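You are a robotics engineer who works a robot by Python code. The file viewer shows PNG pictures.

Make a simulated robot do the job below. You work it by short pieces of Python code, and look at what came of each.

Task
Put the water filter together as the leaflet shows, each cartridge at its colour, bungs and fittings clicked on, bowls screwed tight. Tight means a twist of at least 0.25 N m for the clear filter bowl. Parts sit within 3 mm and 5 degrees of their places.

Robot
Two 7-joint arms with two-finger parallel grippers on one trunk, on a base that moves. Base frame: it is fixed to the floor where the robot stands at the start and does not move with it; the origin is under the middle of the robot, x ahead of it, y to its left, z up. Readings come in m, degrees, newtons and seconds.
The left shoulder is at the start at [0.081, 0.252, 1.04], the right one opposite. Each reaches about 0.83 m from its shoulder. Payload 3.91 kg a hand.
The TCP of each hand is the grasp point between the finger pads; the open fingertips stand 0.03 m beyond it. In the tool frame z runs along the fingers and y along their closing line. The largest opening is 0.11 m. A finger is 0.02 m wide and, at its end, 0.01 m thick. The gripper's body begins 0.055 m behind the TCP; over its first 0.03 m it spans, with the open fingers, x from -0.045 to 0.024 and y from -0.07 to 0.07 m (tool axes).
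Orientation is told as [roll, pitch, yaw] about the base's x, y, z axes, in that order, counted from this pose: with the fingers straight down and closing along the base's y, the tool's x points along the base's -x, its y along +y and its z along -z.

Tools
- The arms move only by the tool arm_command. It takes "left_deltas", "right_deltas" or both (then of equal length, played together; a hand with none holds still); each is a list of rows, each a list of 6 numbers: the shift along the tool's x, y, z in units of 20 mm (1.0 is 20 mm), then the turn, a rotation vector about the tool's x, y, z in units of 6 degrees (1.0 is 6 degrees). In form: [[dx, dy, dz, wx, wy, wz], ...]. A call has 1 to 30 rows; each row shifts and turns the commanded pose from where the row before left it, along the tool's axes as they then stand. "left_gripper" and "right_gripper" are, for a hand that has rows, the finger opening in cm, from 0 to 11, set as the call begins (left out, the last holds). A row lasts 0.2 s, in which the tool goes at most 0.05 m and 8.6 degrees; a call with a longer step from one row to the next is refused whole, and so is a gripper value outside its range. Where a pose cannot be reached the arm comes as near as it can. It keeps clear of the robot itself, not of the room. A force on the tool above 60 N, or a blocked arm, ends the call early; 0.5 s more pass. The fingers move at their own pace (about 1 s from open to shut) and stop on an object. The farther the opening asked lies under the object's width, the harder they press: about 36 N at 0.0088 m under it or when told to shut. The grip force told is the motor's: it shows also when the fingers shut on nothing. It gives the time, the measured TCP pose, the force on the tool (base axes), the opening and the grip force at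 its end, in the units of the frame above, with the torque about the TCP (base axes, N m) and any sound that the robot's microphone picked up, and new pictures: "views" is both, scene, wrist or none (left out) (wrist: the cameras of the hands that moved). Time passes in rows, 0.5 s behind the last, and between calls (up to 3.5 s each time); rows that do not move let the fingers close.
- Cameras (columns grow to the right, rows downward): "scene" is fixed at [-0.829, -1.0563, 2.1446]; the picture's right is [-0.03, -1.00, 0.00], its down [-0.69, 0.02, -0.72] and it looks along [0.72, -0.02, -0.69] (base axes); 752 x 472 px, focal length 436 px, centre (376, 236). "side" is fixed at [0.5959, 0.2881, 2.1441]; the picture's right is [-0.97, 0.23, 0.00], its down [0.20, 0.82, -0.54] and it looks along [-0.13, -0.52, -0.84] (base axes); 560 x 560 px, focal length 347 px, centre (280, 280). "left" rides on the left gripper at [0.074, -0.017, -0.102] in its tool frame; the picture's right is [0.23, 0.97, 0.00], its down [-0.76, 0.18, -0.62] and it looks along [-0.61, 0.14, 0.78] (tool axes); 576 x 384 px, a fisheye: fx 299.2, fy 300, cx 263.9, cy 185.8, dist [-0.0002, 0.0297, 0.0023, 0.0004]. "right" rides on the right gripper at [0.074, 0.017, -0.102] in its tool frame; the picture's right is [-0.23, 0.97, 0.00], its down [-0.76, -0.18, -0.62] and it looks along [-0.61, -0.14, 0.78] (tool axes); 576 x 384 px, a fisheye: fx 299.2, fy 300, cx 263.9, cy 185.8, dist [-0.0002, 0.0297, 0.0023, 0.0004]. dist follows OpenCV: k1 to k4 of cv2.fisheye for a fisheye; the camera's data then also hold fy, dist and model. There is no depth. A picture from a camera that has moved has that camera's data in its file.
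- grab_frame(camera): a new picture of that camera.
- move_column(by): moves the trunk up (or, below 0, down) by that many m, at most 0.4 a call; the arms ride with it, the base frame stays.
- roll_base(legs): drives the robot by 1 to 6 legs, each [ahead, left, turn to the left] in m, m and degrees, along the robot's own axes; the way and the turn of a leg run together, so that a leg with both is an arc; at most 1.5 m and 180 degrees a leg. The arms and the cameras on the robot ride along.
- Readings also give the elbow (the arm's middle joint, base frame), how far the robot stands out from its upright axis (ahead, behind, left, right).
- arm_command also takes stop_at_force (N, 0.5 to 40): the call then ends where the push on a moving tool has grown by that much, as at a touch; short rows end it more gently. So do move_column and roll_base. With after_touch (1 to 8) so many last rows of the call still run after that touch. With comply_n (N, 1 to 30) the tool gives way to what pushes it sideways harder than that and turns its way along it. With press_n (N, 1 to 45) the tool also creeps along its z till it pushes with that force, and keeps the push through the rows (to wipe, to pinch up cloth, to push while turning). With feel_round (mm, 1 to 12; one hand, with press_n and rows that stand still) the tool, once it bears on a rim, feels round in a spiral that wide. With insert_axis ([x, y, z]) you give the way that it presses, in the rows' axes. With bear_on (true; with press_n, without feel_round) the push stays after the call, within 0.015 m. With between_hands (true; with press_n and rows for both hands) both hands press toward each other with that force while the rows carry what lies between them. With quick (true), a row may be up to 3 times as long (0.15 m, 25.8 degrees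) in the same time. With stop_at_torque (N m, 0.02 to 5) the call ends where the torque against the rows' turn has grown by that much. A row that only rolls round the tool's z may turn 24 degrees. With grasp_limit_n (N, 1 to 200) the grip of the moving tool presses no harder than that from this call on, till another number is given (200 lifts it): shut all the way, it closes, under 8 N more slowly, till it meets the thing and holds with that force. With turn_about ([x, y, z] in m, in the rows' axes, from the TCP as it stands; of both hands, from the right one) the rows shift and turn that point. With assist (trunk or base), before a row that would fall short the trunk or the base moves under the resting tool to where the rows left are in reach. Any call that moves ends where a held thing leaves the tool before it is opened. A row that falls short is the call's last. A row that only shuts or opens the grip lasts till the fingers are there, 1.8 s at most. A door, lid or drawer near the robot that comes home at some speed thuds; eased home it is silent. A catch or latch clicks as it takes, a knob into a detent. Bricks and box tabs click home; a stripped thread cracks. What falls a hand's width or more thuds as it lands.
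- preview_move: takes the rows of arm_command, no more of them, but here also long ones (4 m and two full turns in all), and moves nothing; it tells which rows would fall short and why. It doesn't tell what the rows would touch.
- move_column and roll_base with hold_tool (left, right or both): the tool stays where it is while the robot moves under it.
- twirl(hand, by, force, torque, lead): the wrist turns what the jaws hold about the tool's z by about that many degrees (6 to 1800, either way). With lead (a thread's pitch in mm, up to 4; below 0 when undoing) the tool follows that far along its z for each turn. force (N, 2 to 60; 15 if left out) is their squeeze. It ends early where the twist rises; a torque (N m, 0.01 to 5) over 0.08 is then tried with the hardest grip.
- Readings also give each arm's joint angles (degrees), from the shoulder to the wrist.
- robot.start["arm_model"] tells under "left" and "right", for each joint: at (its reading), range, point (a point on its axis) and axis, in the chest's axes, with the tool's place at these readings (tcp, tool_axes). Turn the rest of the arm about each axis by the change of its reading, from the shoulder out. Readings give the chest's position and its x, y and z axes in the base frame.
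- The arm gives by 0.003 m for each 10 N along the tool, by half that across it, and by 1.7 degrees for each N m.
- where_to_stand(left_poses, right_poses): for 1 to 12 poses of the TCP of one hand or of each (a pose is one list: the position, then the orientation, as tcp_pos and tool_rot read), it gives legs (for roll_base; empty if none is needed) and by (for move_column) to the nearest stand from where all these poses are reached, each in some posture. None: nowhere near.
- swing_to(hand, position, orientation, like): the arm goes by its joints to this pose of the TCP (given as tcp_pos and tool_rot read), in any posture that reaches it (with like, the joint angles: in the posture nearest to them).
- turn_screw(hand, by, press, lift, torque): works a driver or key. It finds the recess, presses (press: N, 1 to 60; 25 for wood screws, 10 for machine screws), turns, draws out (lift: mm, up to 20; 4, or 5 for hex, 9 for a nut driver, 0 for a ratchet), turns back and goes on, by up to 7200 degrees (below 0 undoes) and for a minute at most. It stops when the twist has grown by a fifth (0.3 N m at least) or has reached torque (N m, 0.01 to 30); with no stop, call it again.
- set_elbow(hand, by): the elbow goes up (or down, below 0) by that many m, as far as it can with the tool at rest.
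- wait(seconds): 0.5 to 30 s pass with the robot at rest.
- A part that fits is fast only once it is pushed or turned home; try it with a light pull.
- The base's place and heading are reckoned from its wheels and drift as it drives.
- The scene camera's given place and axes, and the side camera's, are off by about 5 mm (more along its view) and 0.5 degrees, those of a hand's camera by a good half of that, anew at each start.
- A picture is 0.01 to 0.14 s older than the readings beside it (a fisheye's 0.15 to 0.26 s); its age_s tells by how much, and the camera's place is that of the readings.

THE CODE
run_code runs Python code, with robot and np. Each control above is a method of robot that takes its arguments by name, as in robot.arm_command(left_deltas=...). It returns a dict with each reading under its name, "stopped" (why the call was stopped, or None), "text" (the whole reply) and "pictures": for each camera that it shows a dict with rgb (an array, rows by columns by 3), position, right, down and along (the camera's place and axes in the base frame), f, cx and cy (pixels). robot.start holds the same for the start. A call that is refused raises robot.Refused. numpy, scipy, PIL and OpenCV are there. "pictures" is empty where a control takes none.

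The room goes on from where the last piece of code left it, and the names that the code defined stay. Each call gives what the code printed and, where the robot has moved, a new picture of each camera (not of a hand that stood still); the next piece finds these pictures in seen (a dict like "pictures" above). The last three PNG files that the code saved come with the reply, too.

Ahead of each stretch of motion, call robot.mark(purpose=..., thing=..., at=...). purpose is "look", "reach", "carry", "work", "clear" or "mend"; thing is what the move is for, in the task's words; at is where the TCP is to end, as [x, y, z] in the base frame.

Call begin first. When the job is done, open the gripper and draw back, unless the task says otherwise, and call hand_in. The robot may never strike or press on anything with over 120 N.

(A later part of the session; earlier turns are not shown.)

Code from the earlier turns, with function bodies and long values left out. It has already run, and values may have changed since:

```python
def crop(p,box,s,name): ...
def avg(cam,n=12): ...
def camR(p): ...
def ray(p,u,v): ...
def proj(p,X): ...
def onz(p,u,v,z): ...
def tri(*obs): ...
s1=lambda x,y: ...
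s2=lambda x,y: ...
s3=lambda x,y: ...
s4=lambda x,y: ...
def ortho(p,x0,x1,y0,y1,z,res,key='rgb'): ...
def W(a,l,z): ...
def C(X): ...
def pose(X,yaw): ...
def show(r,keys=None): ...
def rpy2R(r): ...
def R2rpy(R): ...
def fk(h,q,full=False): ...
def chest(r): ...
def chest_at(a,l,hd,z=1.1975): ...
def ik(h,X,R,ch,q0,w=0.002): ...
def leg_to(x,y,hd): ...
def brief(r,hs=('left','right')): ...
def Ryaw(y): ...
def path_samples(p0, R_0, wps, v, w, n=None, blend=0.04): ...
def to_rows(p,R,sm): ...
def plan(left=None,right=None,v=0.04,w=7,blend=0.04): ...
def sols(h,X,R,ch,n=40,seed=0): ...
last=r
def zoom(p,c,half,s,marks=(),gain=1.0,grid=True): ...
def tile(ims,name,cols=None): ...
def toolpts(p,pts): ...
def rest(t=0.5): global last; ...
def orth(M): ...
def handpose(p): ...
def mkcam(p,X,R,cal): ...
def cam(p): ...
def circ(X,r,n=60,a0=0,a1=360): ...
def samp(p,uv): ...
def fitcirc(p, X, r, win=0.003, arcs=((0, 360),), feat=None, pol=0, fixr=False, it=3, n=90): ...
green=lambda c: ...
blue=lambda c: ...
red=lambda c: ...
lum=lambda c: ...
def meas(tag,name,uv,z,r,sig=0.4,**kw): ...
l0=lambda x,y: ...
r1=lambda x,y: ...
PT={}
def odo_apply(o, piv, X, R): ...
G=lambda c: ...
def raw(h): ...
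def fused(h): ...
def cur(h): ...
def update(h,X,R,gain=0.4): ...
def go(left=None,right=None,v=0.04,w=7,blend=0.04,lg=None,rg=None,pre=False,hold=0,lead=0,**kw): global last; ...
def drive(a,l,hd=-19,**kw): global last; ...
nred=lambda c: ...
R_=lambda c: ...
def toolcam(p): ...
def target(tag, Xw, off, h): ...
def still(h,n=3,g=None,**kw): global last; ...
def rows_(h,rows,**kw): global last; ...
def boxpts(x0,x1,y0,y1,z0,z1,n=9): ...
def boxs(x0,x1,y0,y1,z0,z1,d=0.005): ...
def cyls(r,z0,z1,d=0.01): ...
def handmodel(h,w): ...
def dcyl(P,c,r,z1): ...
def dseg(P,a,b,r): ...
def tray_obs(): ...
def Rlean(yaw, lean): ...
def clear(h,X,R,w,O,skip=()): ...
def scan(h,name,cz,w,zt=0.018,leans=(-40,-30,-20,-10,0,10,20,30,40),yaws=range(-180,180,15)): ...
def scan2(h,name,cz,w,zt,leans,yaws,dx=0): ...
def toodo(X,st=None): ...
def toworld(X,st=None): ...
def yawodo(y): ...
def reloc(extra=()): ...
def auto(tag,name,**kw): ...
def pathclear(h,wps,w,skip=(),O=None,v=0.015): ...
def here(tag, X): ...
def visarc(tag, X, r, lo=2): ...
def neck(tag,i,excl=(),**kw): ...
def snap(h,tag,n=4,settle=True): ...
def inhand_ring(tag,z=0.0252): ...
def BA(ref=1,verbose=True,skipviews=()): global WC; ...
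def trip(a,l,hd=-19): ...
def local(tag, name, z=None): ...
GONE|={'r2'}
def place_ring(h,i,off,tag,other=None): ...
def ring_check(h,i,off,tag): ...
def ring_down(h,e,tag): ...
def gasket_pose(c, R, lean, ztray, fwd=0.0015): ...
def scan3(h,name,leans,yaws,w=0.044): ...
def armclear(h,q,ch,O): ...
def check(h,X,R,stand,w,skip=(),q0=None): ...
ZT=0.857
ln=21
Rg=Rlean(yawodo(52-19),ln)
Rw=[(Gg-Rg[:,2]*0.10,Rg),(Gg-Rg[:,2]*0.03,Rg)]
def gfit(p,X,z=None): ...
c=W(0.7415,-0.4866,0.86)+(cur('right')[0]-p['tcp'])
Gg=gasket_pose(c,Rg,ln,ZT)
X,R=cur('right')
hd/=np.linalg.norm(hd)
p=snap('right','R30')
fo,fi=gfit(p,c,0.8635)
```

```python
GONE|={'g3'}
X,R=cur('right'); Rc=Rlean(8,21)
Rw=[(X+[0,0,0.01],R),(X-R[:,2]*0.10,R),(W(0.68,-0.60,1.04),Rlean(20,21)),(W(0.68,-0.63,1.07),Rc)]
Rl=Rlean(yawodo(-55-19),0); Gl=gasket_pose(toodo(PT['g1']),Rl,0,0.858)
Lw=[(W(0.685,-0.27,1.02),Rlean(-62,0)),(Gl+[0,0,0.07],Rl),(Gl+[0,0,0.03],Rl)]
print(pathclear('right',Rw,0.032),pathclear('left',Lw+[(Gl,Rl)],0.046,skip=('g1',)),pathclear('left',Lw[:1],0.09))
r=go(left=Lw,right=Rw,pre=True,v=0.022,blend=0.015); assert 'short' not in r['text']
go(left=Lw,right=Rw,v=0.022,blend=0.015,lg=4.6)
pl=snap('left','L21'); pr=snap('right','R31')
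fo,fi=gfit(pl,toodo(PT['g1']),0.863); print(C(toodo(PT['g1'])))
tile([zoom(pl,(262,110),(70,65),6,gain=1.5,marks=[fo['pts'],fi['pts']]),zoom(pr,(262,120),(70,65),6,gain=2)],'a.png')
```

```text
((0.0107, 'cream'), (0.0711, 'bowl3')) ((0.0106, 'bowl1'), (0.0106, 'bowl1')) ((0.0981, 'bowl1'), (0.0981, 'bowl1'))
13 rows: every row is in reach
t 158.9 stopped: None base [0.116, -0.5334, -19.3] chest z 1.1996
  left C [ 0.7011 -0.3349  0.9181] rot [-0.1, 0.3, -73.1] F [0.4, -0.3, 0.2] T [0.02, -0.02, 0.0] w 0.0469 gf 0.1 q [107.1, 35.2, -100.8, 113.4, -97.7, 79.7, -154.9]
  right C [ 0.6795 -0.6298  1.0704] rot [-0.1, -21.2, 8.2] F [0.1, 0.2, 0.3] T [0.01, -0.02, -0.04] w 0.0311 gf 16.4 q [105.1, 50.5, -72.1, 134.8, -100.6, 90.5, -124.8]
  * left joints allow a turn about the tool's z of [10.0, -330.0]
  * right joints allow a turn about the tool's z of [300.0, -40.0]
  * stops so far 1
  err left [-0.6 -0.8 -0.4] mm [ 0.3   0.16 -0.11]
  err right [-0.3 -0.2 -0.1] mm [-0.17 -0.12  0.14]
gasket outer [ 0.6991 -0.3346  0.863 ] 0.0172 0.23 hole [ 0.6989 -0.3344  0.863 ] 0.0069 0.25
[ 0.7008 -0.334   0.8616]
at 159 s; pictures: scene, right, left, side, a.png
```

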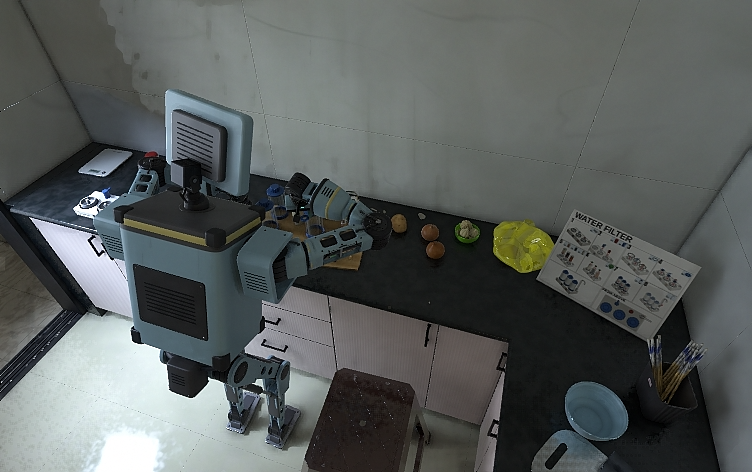

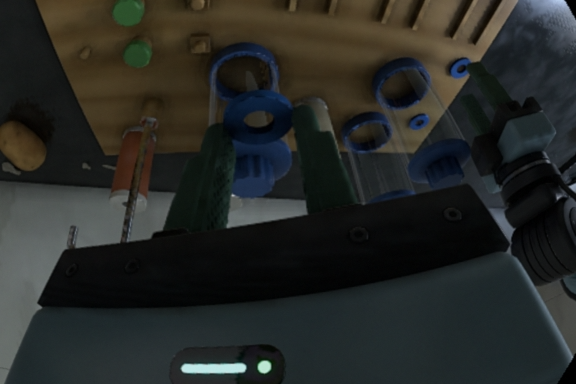

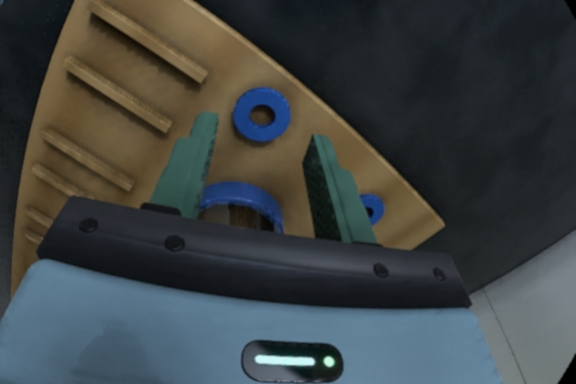

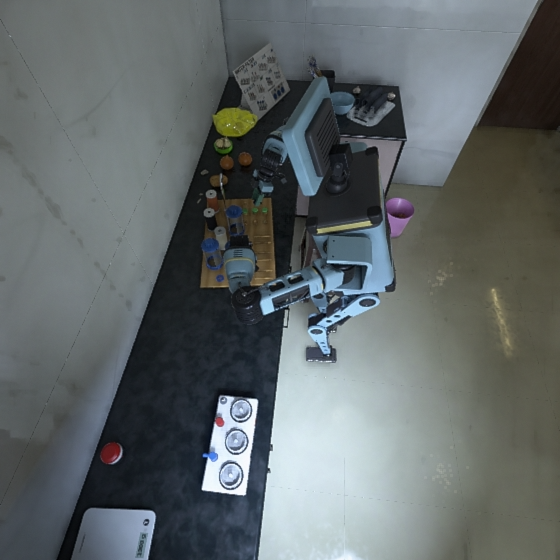

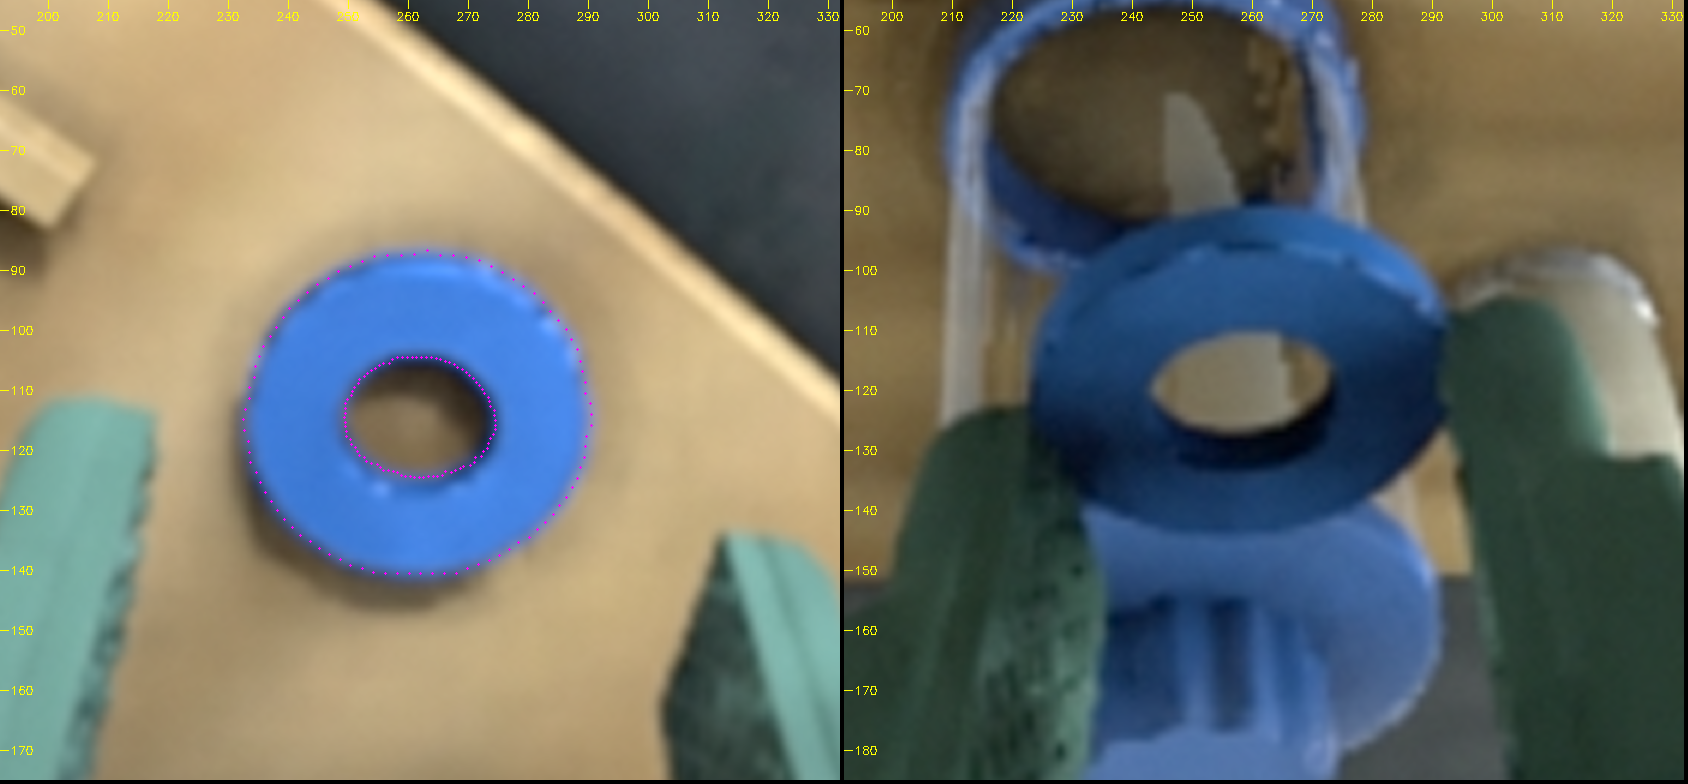

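```python
c=W(0.6994,-0.3350,0.86)+(cur('left')[0]-pl['tcp']); Gl=np.r_[c[:2],0.889]+Rl[:,0]*0.001
go(left=[(Gl+[0,0,0.005],Rl),(Gl-[0,0,0.004],Rl)],v=0.005,blend=0.003,stop_at_force=3)
assert last['stopped'] and last['left_tcp_pos'][2]<0.8925
still('left',6,g=0,grasp_limit_n=18)
p=snap('left','L22')
fo,fi=gfit(p,c,p['tcp'][2]-0.0262); print('in tool',p['R'].T@(fi['X']-p['tcp']))
tile([zoom(p,(262,135),(70,65),6,gain=1.5,marks=[fo['pts'],fi['pts']])],'a.png')
```

```text
t 161.8 stopped: stopped in row 9 (left hand): the force on the tool changed by as much as was asked; the commanded pose now lies on the row's line, as far along as the tool got base [0.116, -0.5334, -19.3] chest z 1.1996
  left C [ 0.7002 -0.3346  0.8888] rot [0.0, -0.1, -72.9] F [0.4, 0.0, 1.0] T [-0.01, -0.01, 0.01] w 0.0475 gf 0.0 q [104.0, 35.0, -102.3, 112.2, -101.4, 77.2, -154.7]
  * left joints allow a turn about the tool's z of [20.0, -340.0]
  * stops so far 1
  * stopped in row 9 (left hand) the force on the tool changed by as much as was asked; the commanded pose now lies on the row's line, as far along as the tool got
  err left [ 1.2 -0.5  4.1] mm [-0.08 -0.05  0.08]
t 163.7 stopped: None base [0.116, -0.5334, -19.3] chest z 1.1996
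  left C [ 0.7002 -0.3346  0.8888] rot [0.0, 0.0, -72.8] F [-0.2, -0.2, -0.2] T [0.01, 0.0, -0.01] w 0.0309 gf 18.5 q [104.0, 35.0, -102.3, 112.2, -101.4, 77.2, -154.7]
  * left_mean force [-0.07, 0.17, -0.11]
  * right_mean force [0.03, -0.06, -0.07]
  * left joints allow a turn about the tool's z of [20.0, -340.0]
  * stops so far 1
gasket outer [ 0.6998 -0.3346  0.8628] 0.0175 0.26 hole [ 0.6994 -0.3343  0.8628] 0.0065 0.29
in tool [ 0.0006 -0.0005  0.0262]
at 164 s; pictures: scene, left, side, a.png
```

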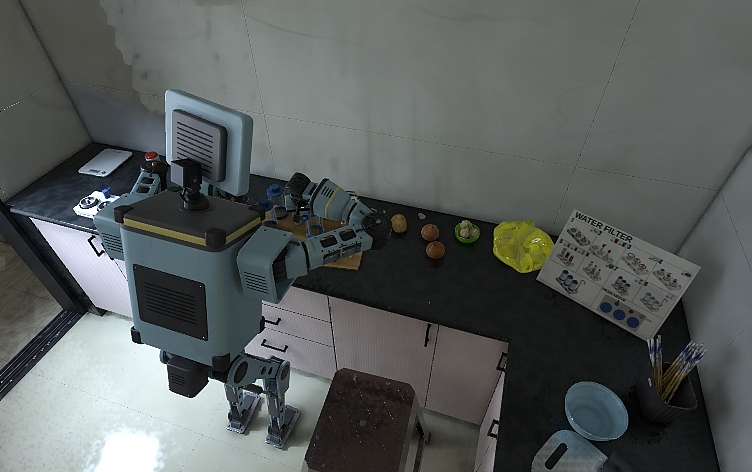

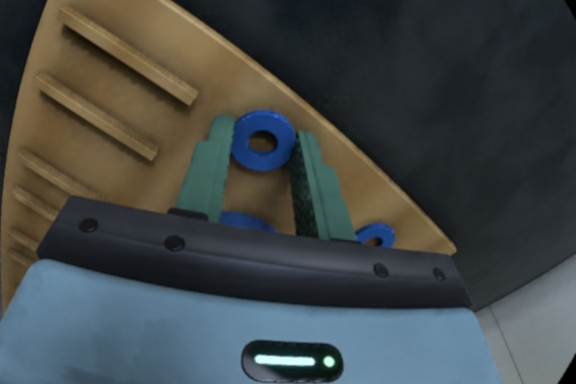

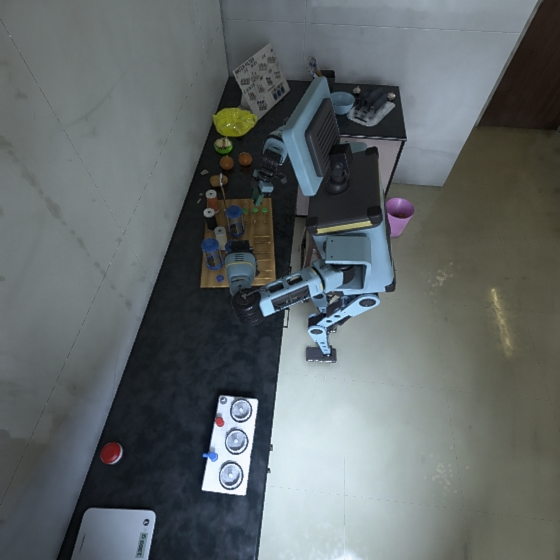

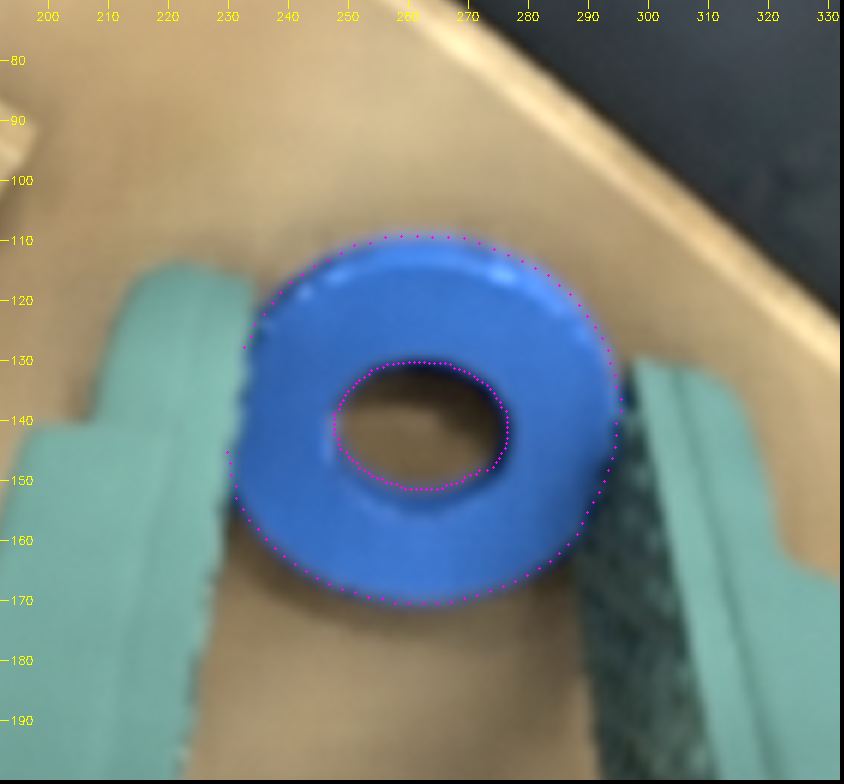

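```python
GONE|={'g1'}
robot.mark(purpose='carry',thing='blue gaskets',at=[float(x) for x in W(0.62,0.40,0.94)])
X,R=cur('left')
Lw=[(X+[0,0,0.03]+R[:,0]*0.005,R),(W(0.67,-0.27,0.97),Ryaw(-60)),(W(0.63,-0.20,1.0),Ryaw(-19))]
print(pathclear('left',Lw,0.032))
go(left=Lw,v=0.03,blend=0.015)
assert last['left_grip_width']>0.028
trip(0.275,0.13)
pl=snap('left','L23'); pr=snap('right','R32')
```

```text
((0.0116, 'bowl1'), (0.1477, 'bowl1'))
t 167.1 stopped: None base [0.116, -0.5334, -19.3] chest z 1.1992
  left C [ 0.6298 -0.2005  0.9995] rot [0.1, -0.1, -19.1] F [-0.6, -0.3, -0.1] T [0.02, -0.01, 0.0] w 0.0309 gf 18.4 q [114.8, 65.5, -95.1, 134.9, -89.8, 87.8, -110.6]
  * left joints allow a turn about the tool's z of [60.0, -280.0]
  * stops so far 1
  err left [-0.4 -0.2 -0.9] mm [-0.   -0.05 -0.07]
leg [-0.01   0.597  0.3  ]
t 172.8 stopped: None base [0.2967, 0.0269, -18.7] chest z 1.1982
  left C [0.6186 0.3922 0.9997] rot [-0.1, -0.1, -18.8] F [-0.9, 1.3, 0.0] T [-0.02, 0.0, -0.04] w 0.0309 gf 18.7 q [114.8, 65.6, -95.1, 135.0, -89.8, 87.8, -110.7]
  right C [ 0.6719 -0.0383  1.0702] rot [-0.2, -21.1, 8.7] F [0.0, 0.0, -0.1] T [-0.02, -0.04, 0.0] w 0.0311 gf 16.3 q [105.2, 50.5, -72.1, 134.8, -100.5, 90.5, -124.8]
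  * stops so far 1
at 174 s; pictures: scene, right, left, side
```

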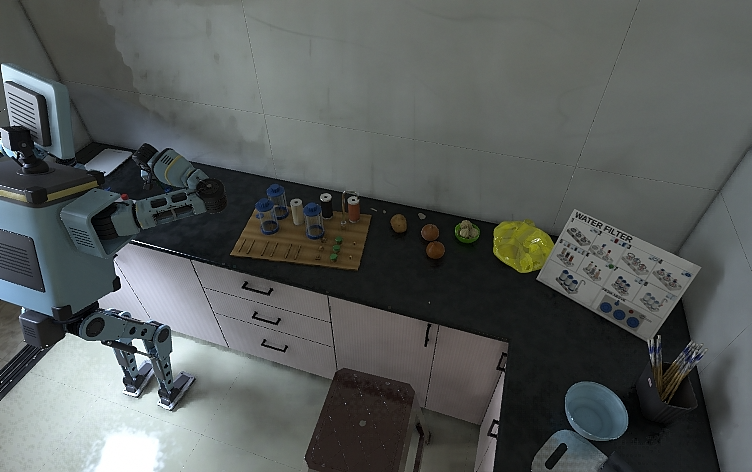

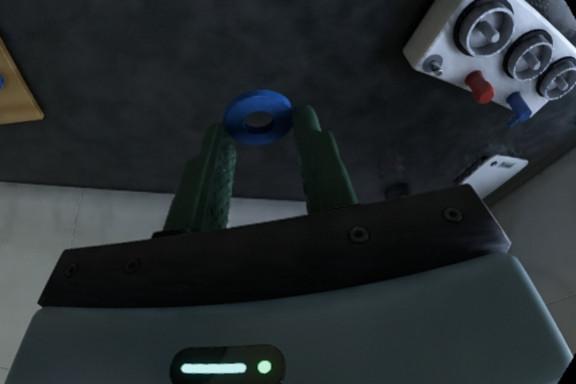

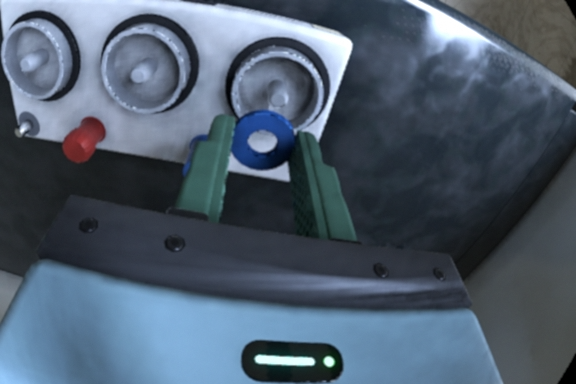

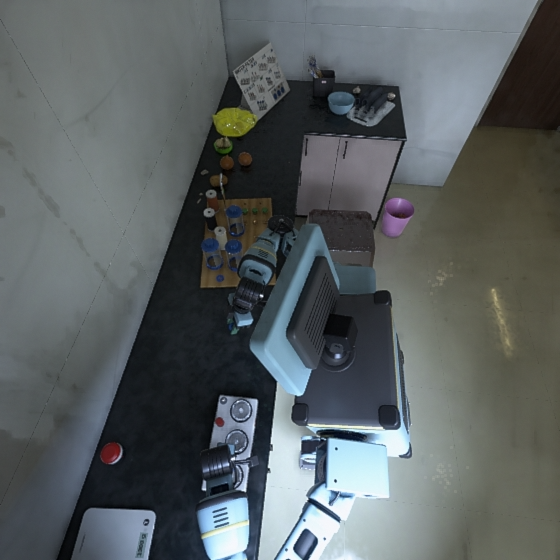

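```python
reloc([('L23','p3',29,62),('L23','p2',140,73),('L23','p1',278,99)])
ims=[neck('L23',2),neck('L23',3),neck('L23',1,excl=[(-60,60)]),neck('R32',3),neck('R32',2)]
reloc()
def ghand(tag,zrel,guess):
    # hole and outline centres at mid thickness; zrel: height of that plane relative to the TCP
    p=cam(tag); X=onz(p,*guess,p['tcp'][2]+zrel)
    fi=fitcirc(p,X,0.0065,win=0.002,feat=lambda c:c[...,0],pol=-1); fo=fitcirc(p,fi['X'],0.0178,win=0.002,feat=blue,pol=-1)
    a=p['R'].T@(fi['X']-p['tcp']); b=p['R'].T@(fo['X']-p['tcp']); print(tag,'hole',a,round(fi['r'],4),round(fi['med'],2),'outer',b,round(fo['r'],4),round(fo['med'],2))
    return a,b,zoom(p,guess,45,2.7,gain=1.6,marks=[fi['pts'],fo['pts']],grid=False)
aL,bL,i1=ghand('L23',-0.0277,(262,141)); aR,bR,i2=ghand('R31',-0.0294,(258.5,119)); aR2,bR2,i3=ghand('R32',-0.0294,(258.5,119))
tile(ims+[i1,i2,i3],'a.png',4)
```

```text
ODO 8 [ 0.0051  0.0081 -0.0147] res [('L23', 'p3', [-3.6, 0.1]), ('L23', 'p2', [-0.5, 0.5]), ('L23', 'p1', [2.7, 0.0])]
L23 n2 C [0.6175 0.3037 0.908 ] r 0.0282 med 0.17 n 144
L23 n3 C [0.6186 0.2064 0.908 ] r 0.0283 med 0.18 n 120
L23 n1 C [0.6166 0.4013 0.908 ] r 0.0284 med 0.15 n 94
R32 n3 C [0.6194 0.2064 0.908 ] r 0.0285 med 0.21 n 144
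R32 n2 C [0.6184 0.3046 0.908 ] r 0.0284 med 0.42 n 139
ODO 8 [ 0.0035  0.0136 -0.0236] res [('L23', 'n2', [0.1, 0.3]), ('L23', 'n3', [-0.6, 0.2]), ('L23', 'n1', [0.3, 0.1]), ('R32', 'n3', [-0.0, -0.6]), ('R32', 'n2', [0.1, -0.6])]
L23 hole [-0.0003 -0.0002  0.0277] 0.0069 0.21 outer [-0.0007 -0.0002  0.0277] 0.0166 0.5
R31 hole [ 0.0072 -0.0003  0.0287] 0.006 0.4 outer [0.0082 0.0004 0.0284] 0.0174 0.26
R32 hole [0.0079 0.0001 0.0284] 0.0066 0.25 outer [ 0.0069 -0.0003  0.0289] 0.0187 0.41
at 174 s; pictures: a.png
```

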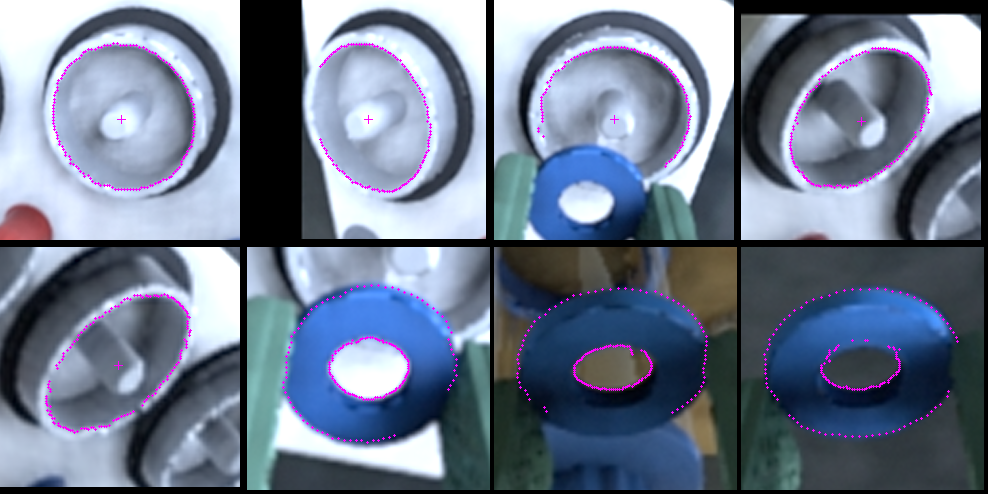

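```python
offL=np.array([-0.0003,-0.0002,0.0277]); offR=np.array([0.0072,-0.0002,0.0287])
Rl=Ryaw(-19); Rr=Rlean(8,21)
GL=toodo(PT['p1'])-Rl@offL; GR=toodo(PT['p3'])-Rr@offR
Lw=[(GL+[0,0,0.035],Rl),(GL+[0,0,0.008],Rl)]; Rw=[(GR+W(0,-0.04,0.06),Rr),(GR+[0,0,0.025],Rr),(GR+[0,0,0.008],Rr)]
r=go(left=Lw,right=Rw,pre=True,v=0.03,blend=0.02); assert 'short' not in r['text']
go(left=Lw,right=Rw,v=0.03,blend=0.02)
pl=snap('left','L24'); pr=snap('right','R33')
def postcheck(tag,i,off,arcs):
    p=cam(tag); N=toodo(PT['n%d'%i]); f=fitcirc(p,N,0.0283,win=0.002,feat=lum,pol=1,arcs=arcs)
    e=f['X']-(p['tcp']+p['R']@off); print(tag,'neck-part',(C(e)*1000).round(1),round(f['r'],4),round(f['med'],2),'vs map',(C(N-(p['tcp']+p['R']@off))*1000).round(1))
    return e,zoom(p,(260,125),(75,75),5.5,marks=[f['pts'],proj(p,circ(np.r_[f['X'][:2],PT['p1'][2]],0.0047,20))])
eL,i1=postcheck('L24',1,offL,((110,250),(-25,25))); eR,i2=postcheck('R33',3,offR,((105,300),))
tile([i1,i2],'a.png')
```

```text
12 rows: every row is in reach
t 176.5 stopped: None base [0.2967, 0.0268, -18.7] chest z 1.1991
  left C [0.6175 0.4004 0.951 ] rot [0.0, 0.0, -18.8] F [0.2, 0.9, 0.5] T [0.03, -0.04, 0.0] w 0.0309 gf 18.6 q [108.4, 67.1, -98.2, 134.2, -97.9, 83.2, -112.3]
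  right C [0.6156 0.2039 0.9531] rot [0.2, -21.1, 7.9] F [-0.8, 0.3, 0.1] T [-0.01, -0.01, -0.02] w 0.0311 gf 16.3 q [97.3, 4.5, -91.0, 116.9, -123.9, 92.1, -95.8]
  * left joints allow a turn about the tool's z of [60.0, -280.0]
  * right joints allow a turn about the tool's z of [290.0, -90.0]
  * stops so far 1
  err left [ 0.7 -1.2  0.7] mm [-0.02 -0.    0.24]
  err right [ 0.1 -0.8  0.3] mm [ 0.14 -0.04 -0.03]
L24 neck-part [  0.3  -0.  -15.9] 0.029 0.13 vs map [ -0.6   1.1 -15.9]
R33 neck-part [  1.2   0.8 -15.8] 0.0288 0.11 vs map [ -0.1   0.6 -15.8]
at 177 s; pictures: scene, right, left, side, a.png
```

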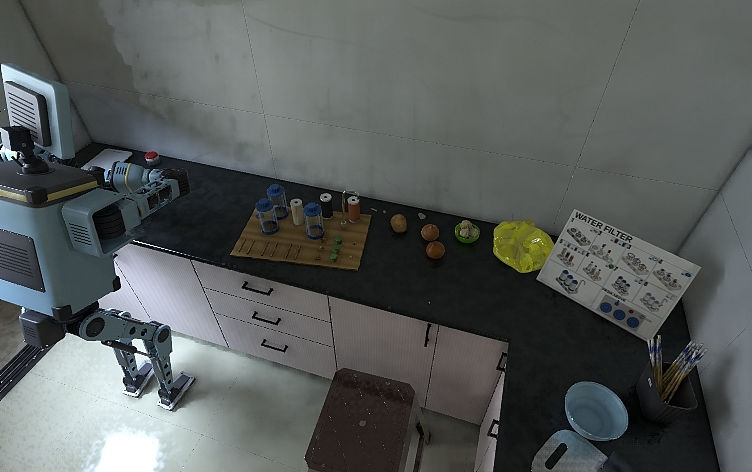

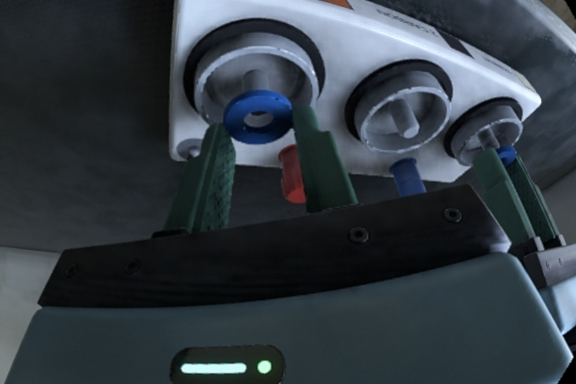

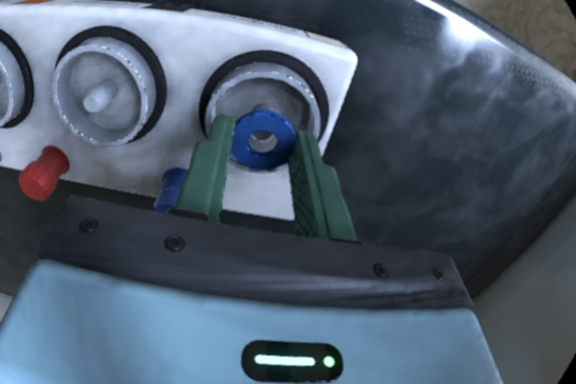

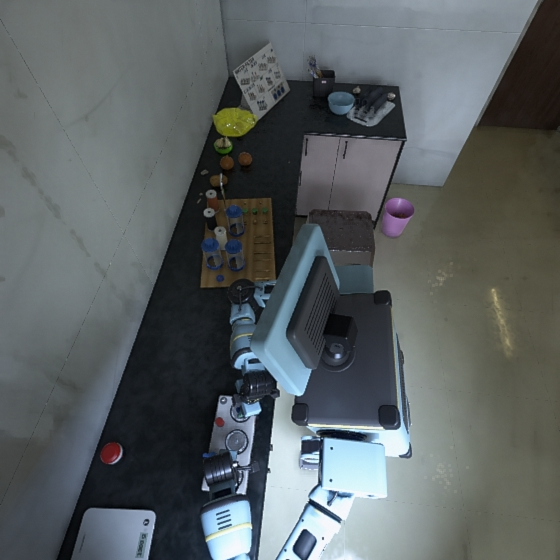

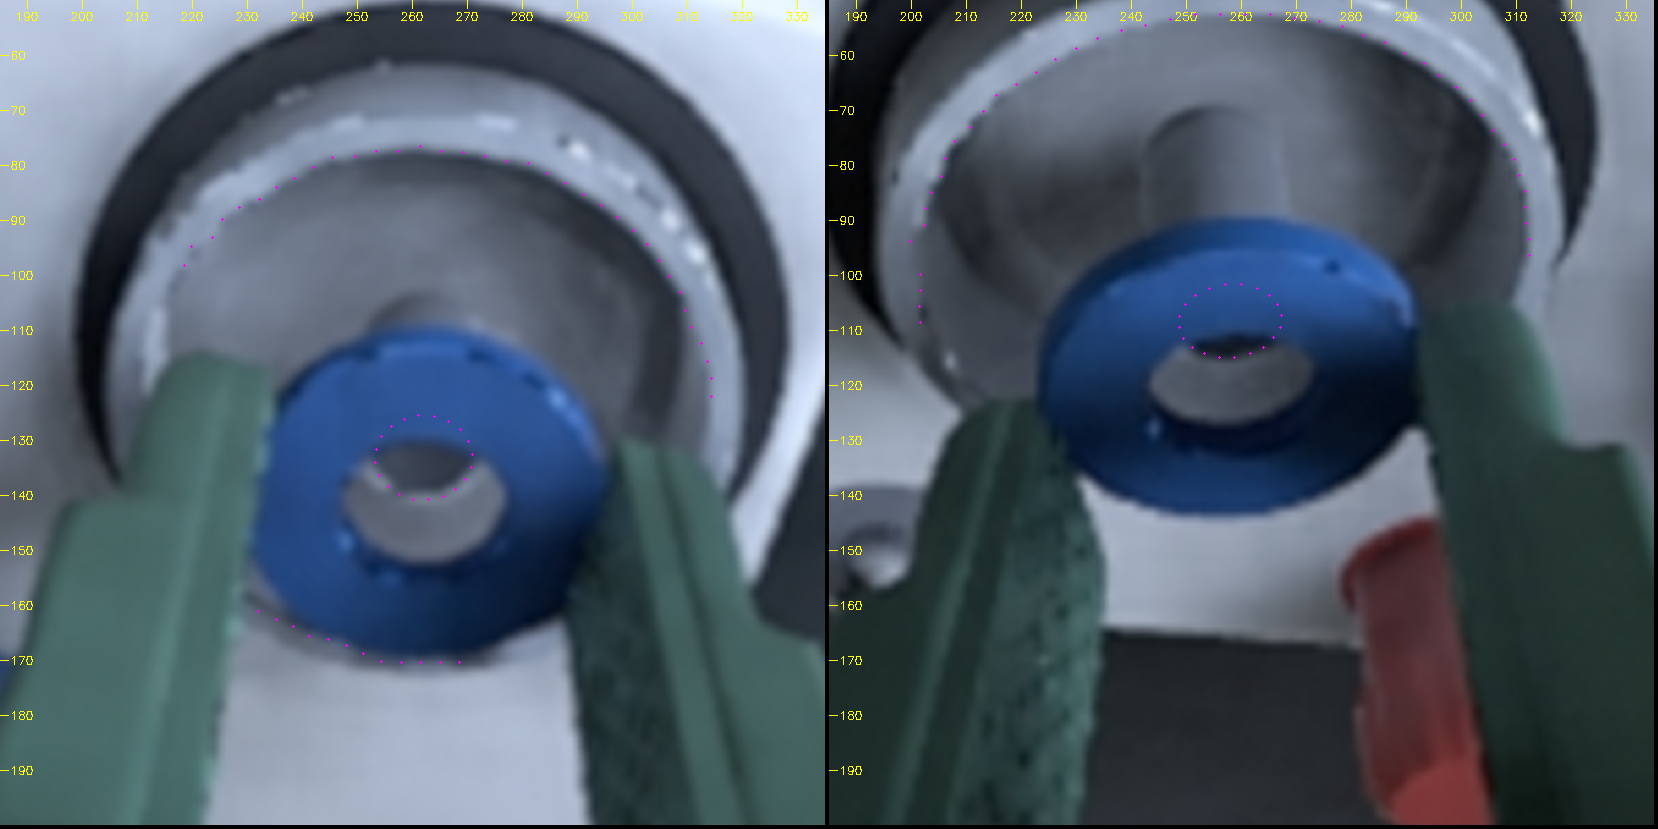

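```python
Xl,_=cur('left'); Xr,_=cur('right'); Xl1=Xl+W(0,0.0002,0); Xr1=Xr+W(0.0006,0.0006,0)
go(left=[(Xl1-[0,0,0.003],Rl),(Xl1-[0,0,0.0128],Rl)],right=[(Xr1-[0,0,0.003],Rr),(Xr1-[0,0,0.0135],Rr)],v=0.003,blend=0.002,stop_at_force=3)
pl=snap('left','L25'); pr=snap('right','R34')
tile([zoom(pl,(260,135),(75,70),5.5),zoom(pr,(260,120),(75,70),5.5)],'a.png')
```

```text
t 178.7 stopped: stopped in row 6 (right hand): the force on the tool changed by as much as was asked; the commanded pose now lies on the row's line, as far along as the tool got base [0.2967, 0.0268, -18.7] chest z 1.199
  left C [0.6164 0.4023 0.9435] rot [0.0, -0.2, -19.2] F [-0.7, 0.0, 0.2] T [-0.02, -0.01, -0.01] w 0.0309 gf 18.4 q [107.4, 67.1, -98.7, 134.1, -99.2, 82.4, -112.8]
  right C [0.6161 0.2044 0.9438] rot [0.2, -21.0, 7.9] F [-0.7, -1.5, 0.2] T [-0.02, 0.01, 0.01] w 0.0311 gf 16.6 q [96.7, 4.4, -91.9, 116.3, -124.8, 91.3, -95.8]
  * left joints allow a turn about the tool's z of [60.0, -280.0]
  * right joints allow a turn about the tool's z of [290.0, -90.0]
  * stops so far 1
  * stopped in row 6 (right hand) the force on the tool changed by as much as was asked; the commanded pose now lies on the row's line, as far along as the tool got
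  err left [0.2 0.4 5.3] mm [-0.1  -0.05 -0.24]
  err right [-0.6  0.1  4.4] mm [0.19 0.03 0.01]
at 179 s; pictures: scene, right, left, side, a.png
```

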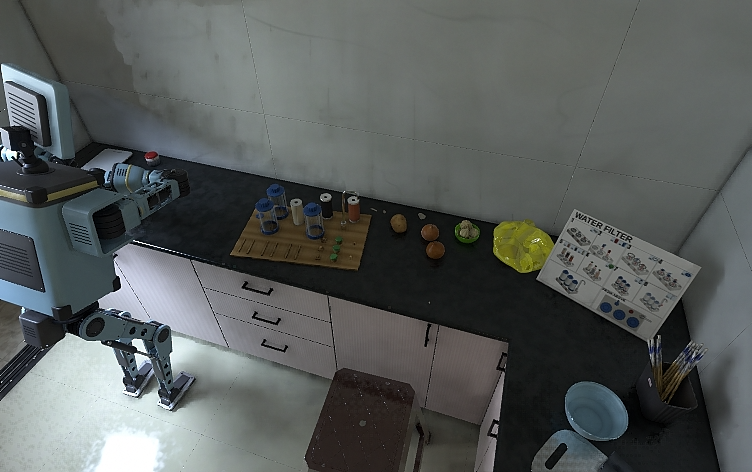

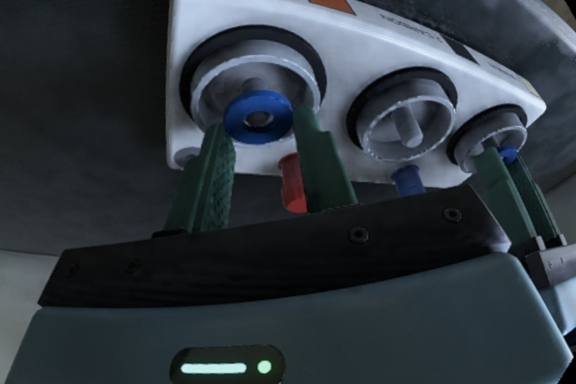

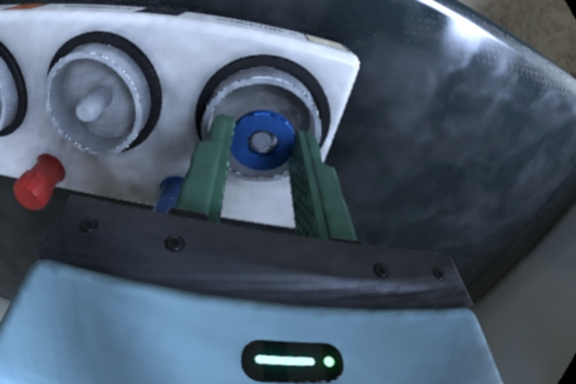

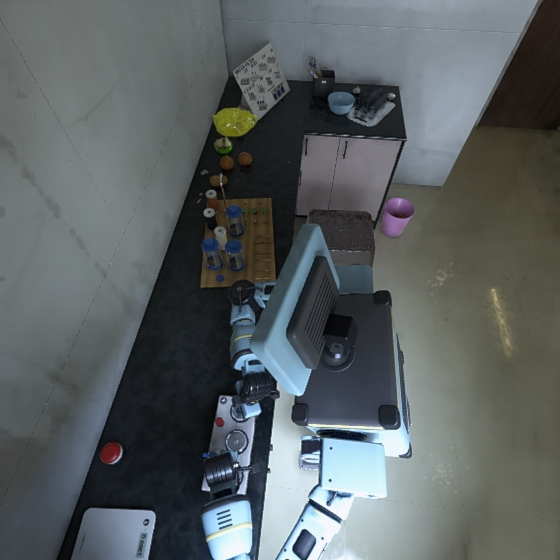

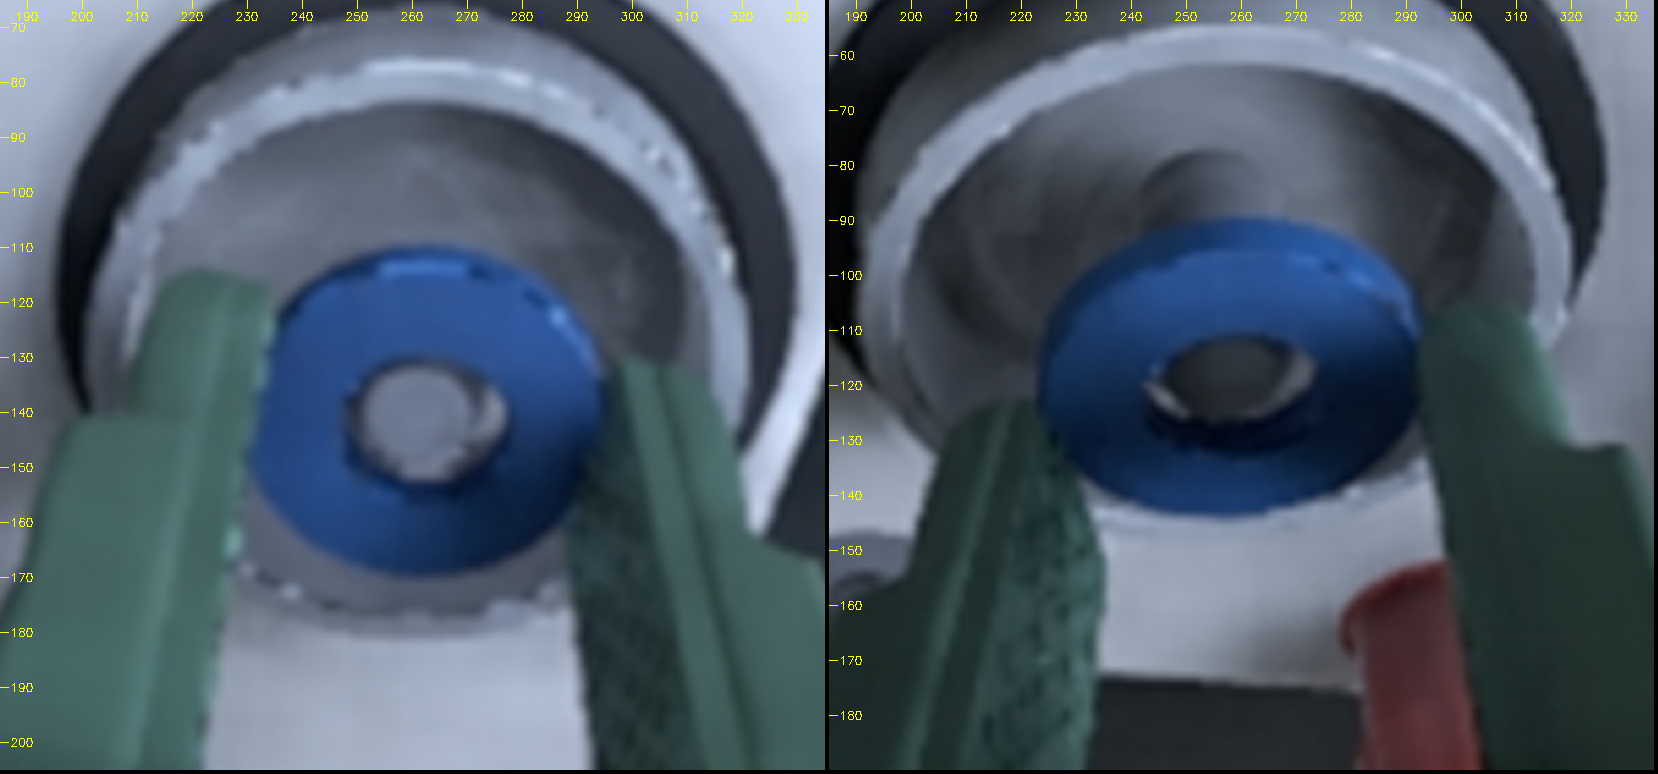

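```python
Xl,_=cur('left'); Xr,Rr_=cur('right'); hd=Rr_[:,2].copy(); hd[2]=0; hd/=np.linalg.norm(hd)
go(left=[(Xl+W(0,-0.0004,-0.005),Rl)],right=[(Xr-hd*0.0006+[0,0,-0.005],Rr)],v=0.002,stop_at_force=5)
pl=snap('left','L26'); pr=snap('right','R35'); brief(last)
tile([zoom(pl,(260,135),(75,70),5.5),zoom(pr,(260,120),(75,70),5.5)],'a.png')
```

```text
t 180.5 stopped: None base [0.2967, 0.0268, -18.7] chest z 1.199
  left C [0.6159 0.4017 0.937 ] rot [0.1, -0.2, -18.6] F [-0.6, 0.1, 0.6] T [0.04, 0.01, 0.04] w 0.0309 gf 18.8 q [106.7, 67.0, -99.0, 133.9, -100.0, 82.0, -112.2]
  right C [0.6161 0.204  0.9404] rot [-0.4, -21.0, 8.2] F [-0.3, 0.6, 0.4] T [0.01, 0.03, 0.0] w 0.0311 gf 16.1 q [96.5, 4.1, -92.6, 116.0, -125.2, 91.4, -95.8]
  * left joints allow a turn about the tool's z of [60.0, -280.0]
  * right joints allow a turn about the tool's z of [290.0, -90.0]
  * stops so far 1
  err left [-0.9  0.2 -1.2] mm [-0.06 -0.06  0.3 ]
  err right [0.8 0.2 1.4] mm [-0.44 -0.02  0.04]
t 181.0 stopped: None base [0.2967, 0.0268, -18.7] chest z 1.199
  left C [0.6159 0.4017 0.9368] rot [0.1, -0.2, -18.6] F [-0.4, -0.2, -0.2] T [0.0, -0.01, -0.02] w 0.0309 gf 18.5 q [106.7, 67.0, -99.0, 133.9, -100.0, 82.0, -112.2]
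  right C [0.616  0.2041 0.9405] rot [-0.4, -21.0, 8.2] F [0.6, -0.1, -0.5] T [-0.01, -0.01, 0.02] w 0.0311 gf 16.3 q [96.5, 4.1, -92.6, 116.0, -125.2, 91.4, -95.8]
  * left_mean force [0.05, -0.2, 0.01]
  * right_mean force [0.29, 0.0, -0.18]
  * stops so far 1
at 181 s; pictures: scene, right, left, side, a.png
```

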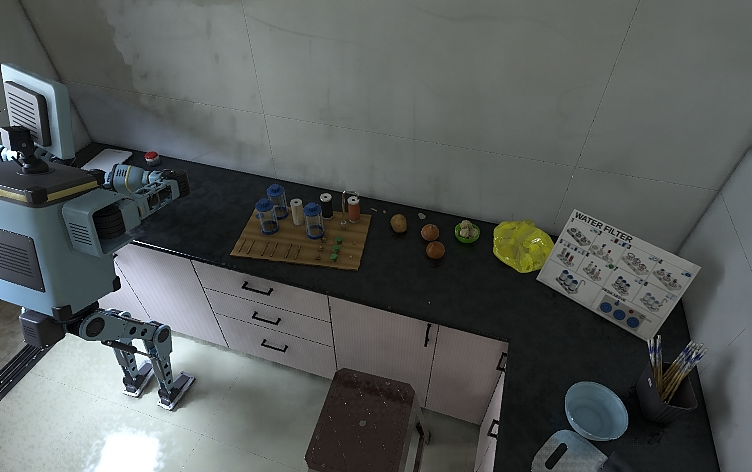

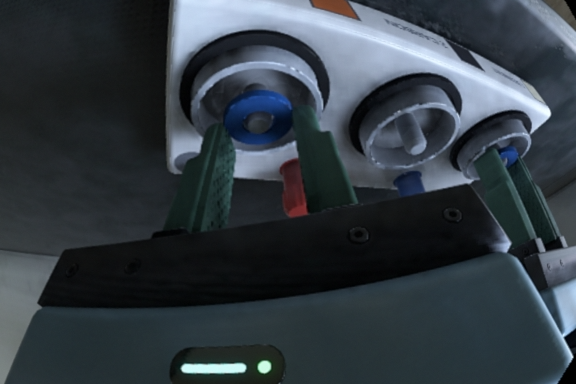

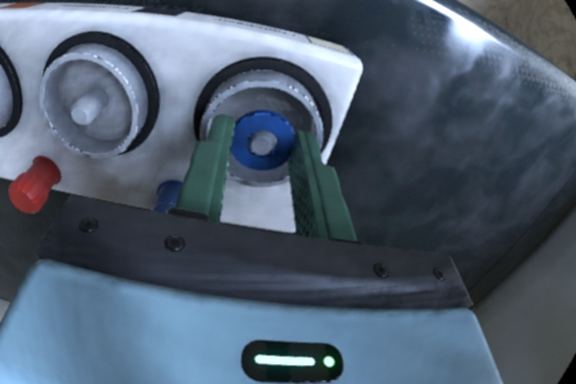

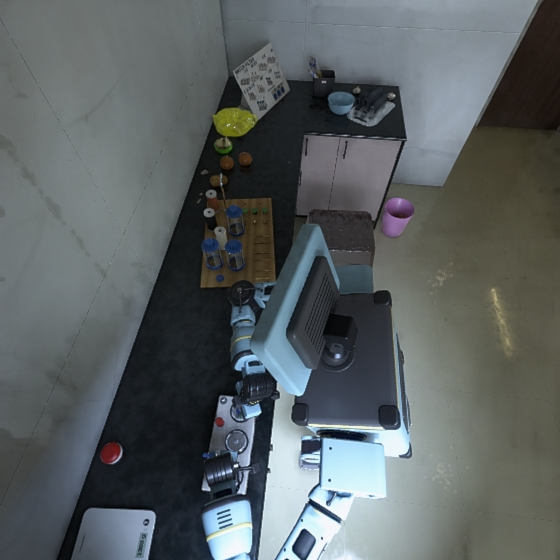

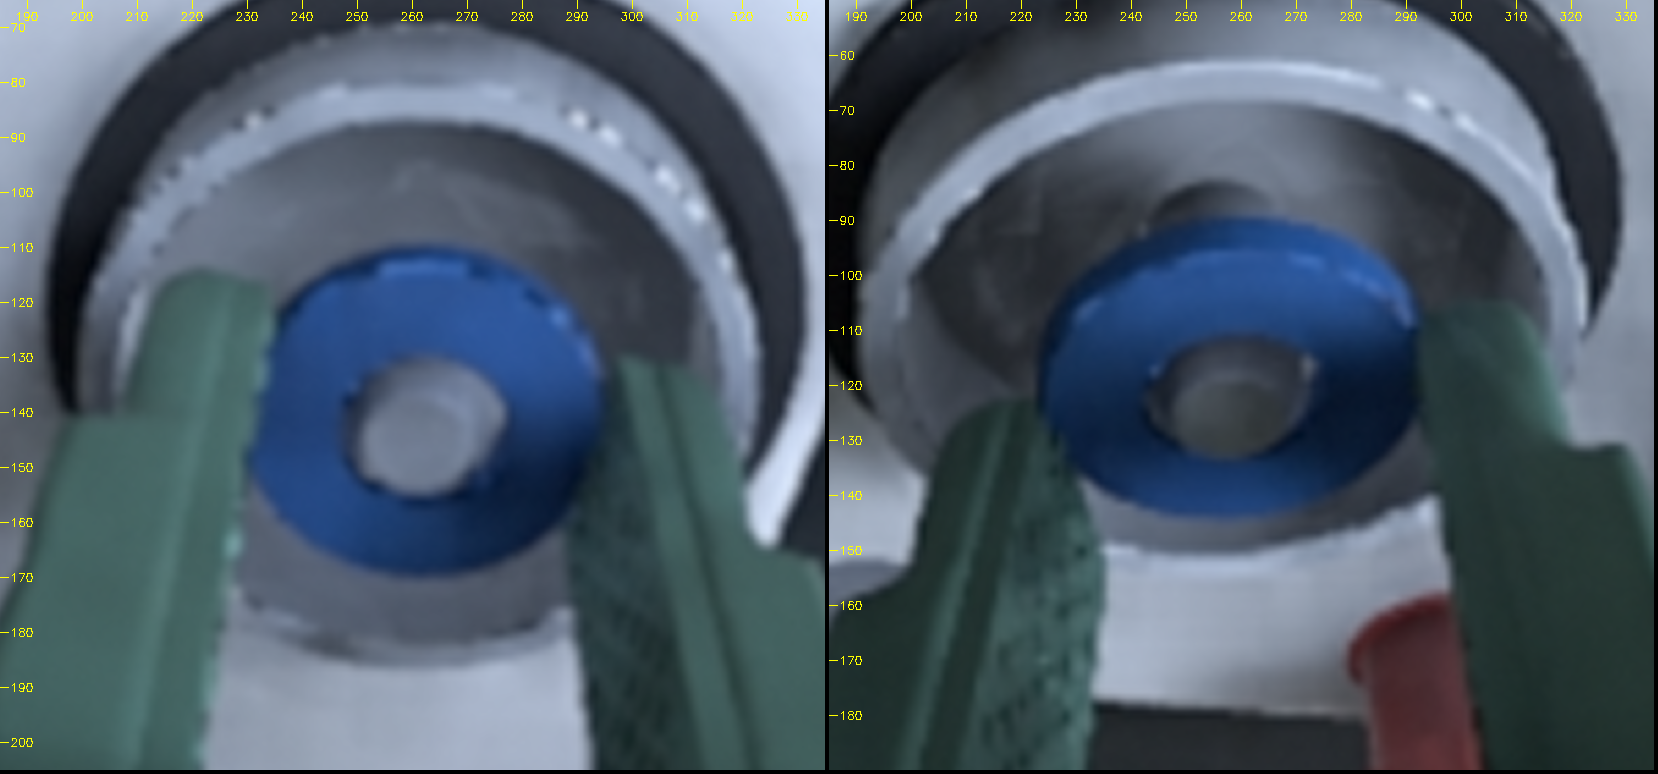

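```python
robot.mark(purpose='clear',thing='blue gaskets',at=[float(x) for x in cur('left')[0]+[0,0,0.06]])
last=robot.arm_command(left_deltas=[[0]*6]*3,right_deltas=[[0]*6]*3,left_gripper=3.75,right_gripper=3.85); brief(last)
pl=snap('left','L27'); pr=snap('right','R36')
def gmark(p,i): 
    X=toodo(PT['p%d'%i]); return [proj(p,circ(np.r_[X[:2],0.8963],0.017,40))]
tile([zoom(pl,(260,135),(75,70),5.5,marks=gmark(pl,1)),zoom(pr,(260,120),(75,70),5.5,marks=gmark(pr,3))],'a.png')
```

```text
t 182.0 stopped: None base [0.2967, 0.0268, -18.7] chest z 1.1991
  left C [0.6158 0.4011 0.9368] rot [-0.1, -0.1, -18.7] F [-0.5, -1.7, -0.3] T [-0.11, 0.0, 0.0] w 0.0338 gf 0.0 q [106.7, 67.0, -99.0, 133.9, -100.0, 81.9, -112.3]
  right C [0.6157 0.2039 0.9409] rot [-0.3, -21.2, 8.1] F [1.2, -0.5, 2.3] T [0.07, 0.01, -0.01] w 0.0388 gf 0.1 q [96.5, 4.1, -92.5, 116.1, -125.2, 91.3, -95.7]
  * left_mean force [-0.17, -0.83, 0.02]
  * right_mean force [-0.04, -1.14, 1.31]
  * left joints allow a turn about the tool's z of [60.0, -280.0]
  * right joints allow a turn about the tool's z of [290.0, -90.0]
  * stops so far 1
at 183 s; pictures: scene, right, side, a.png
```

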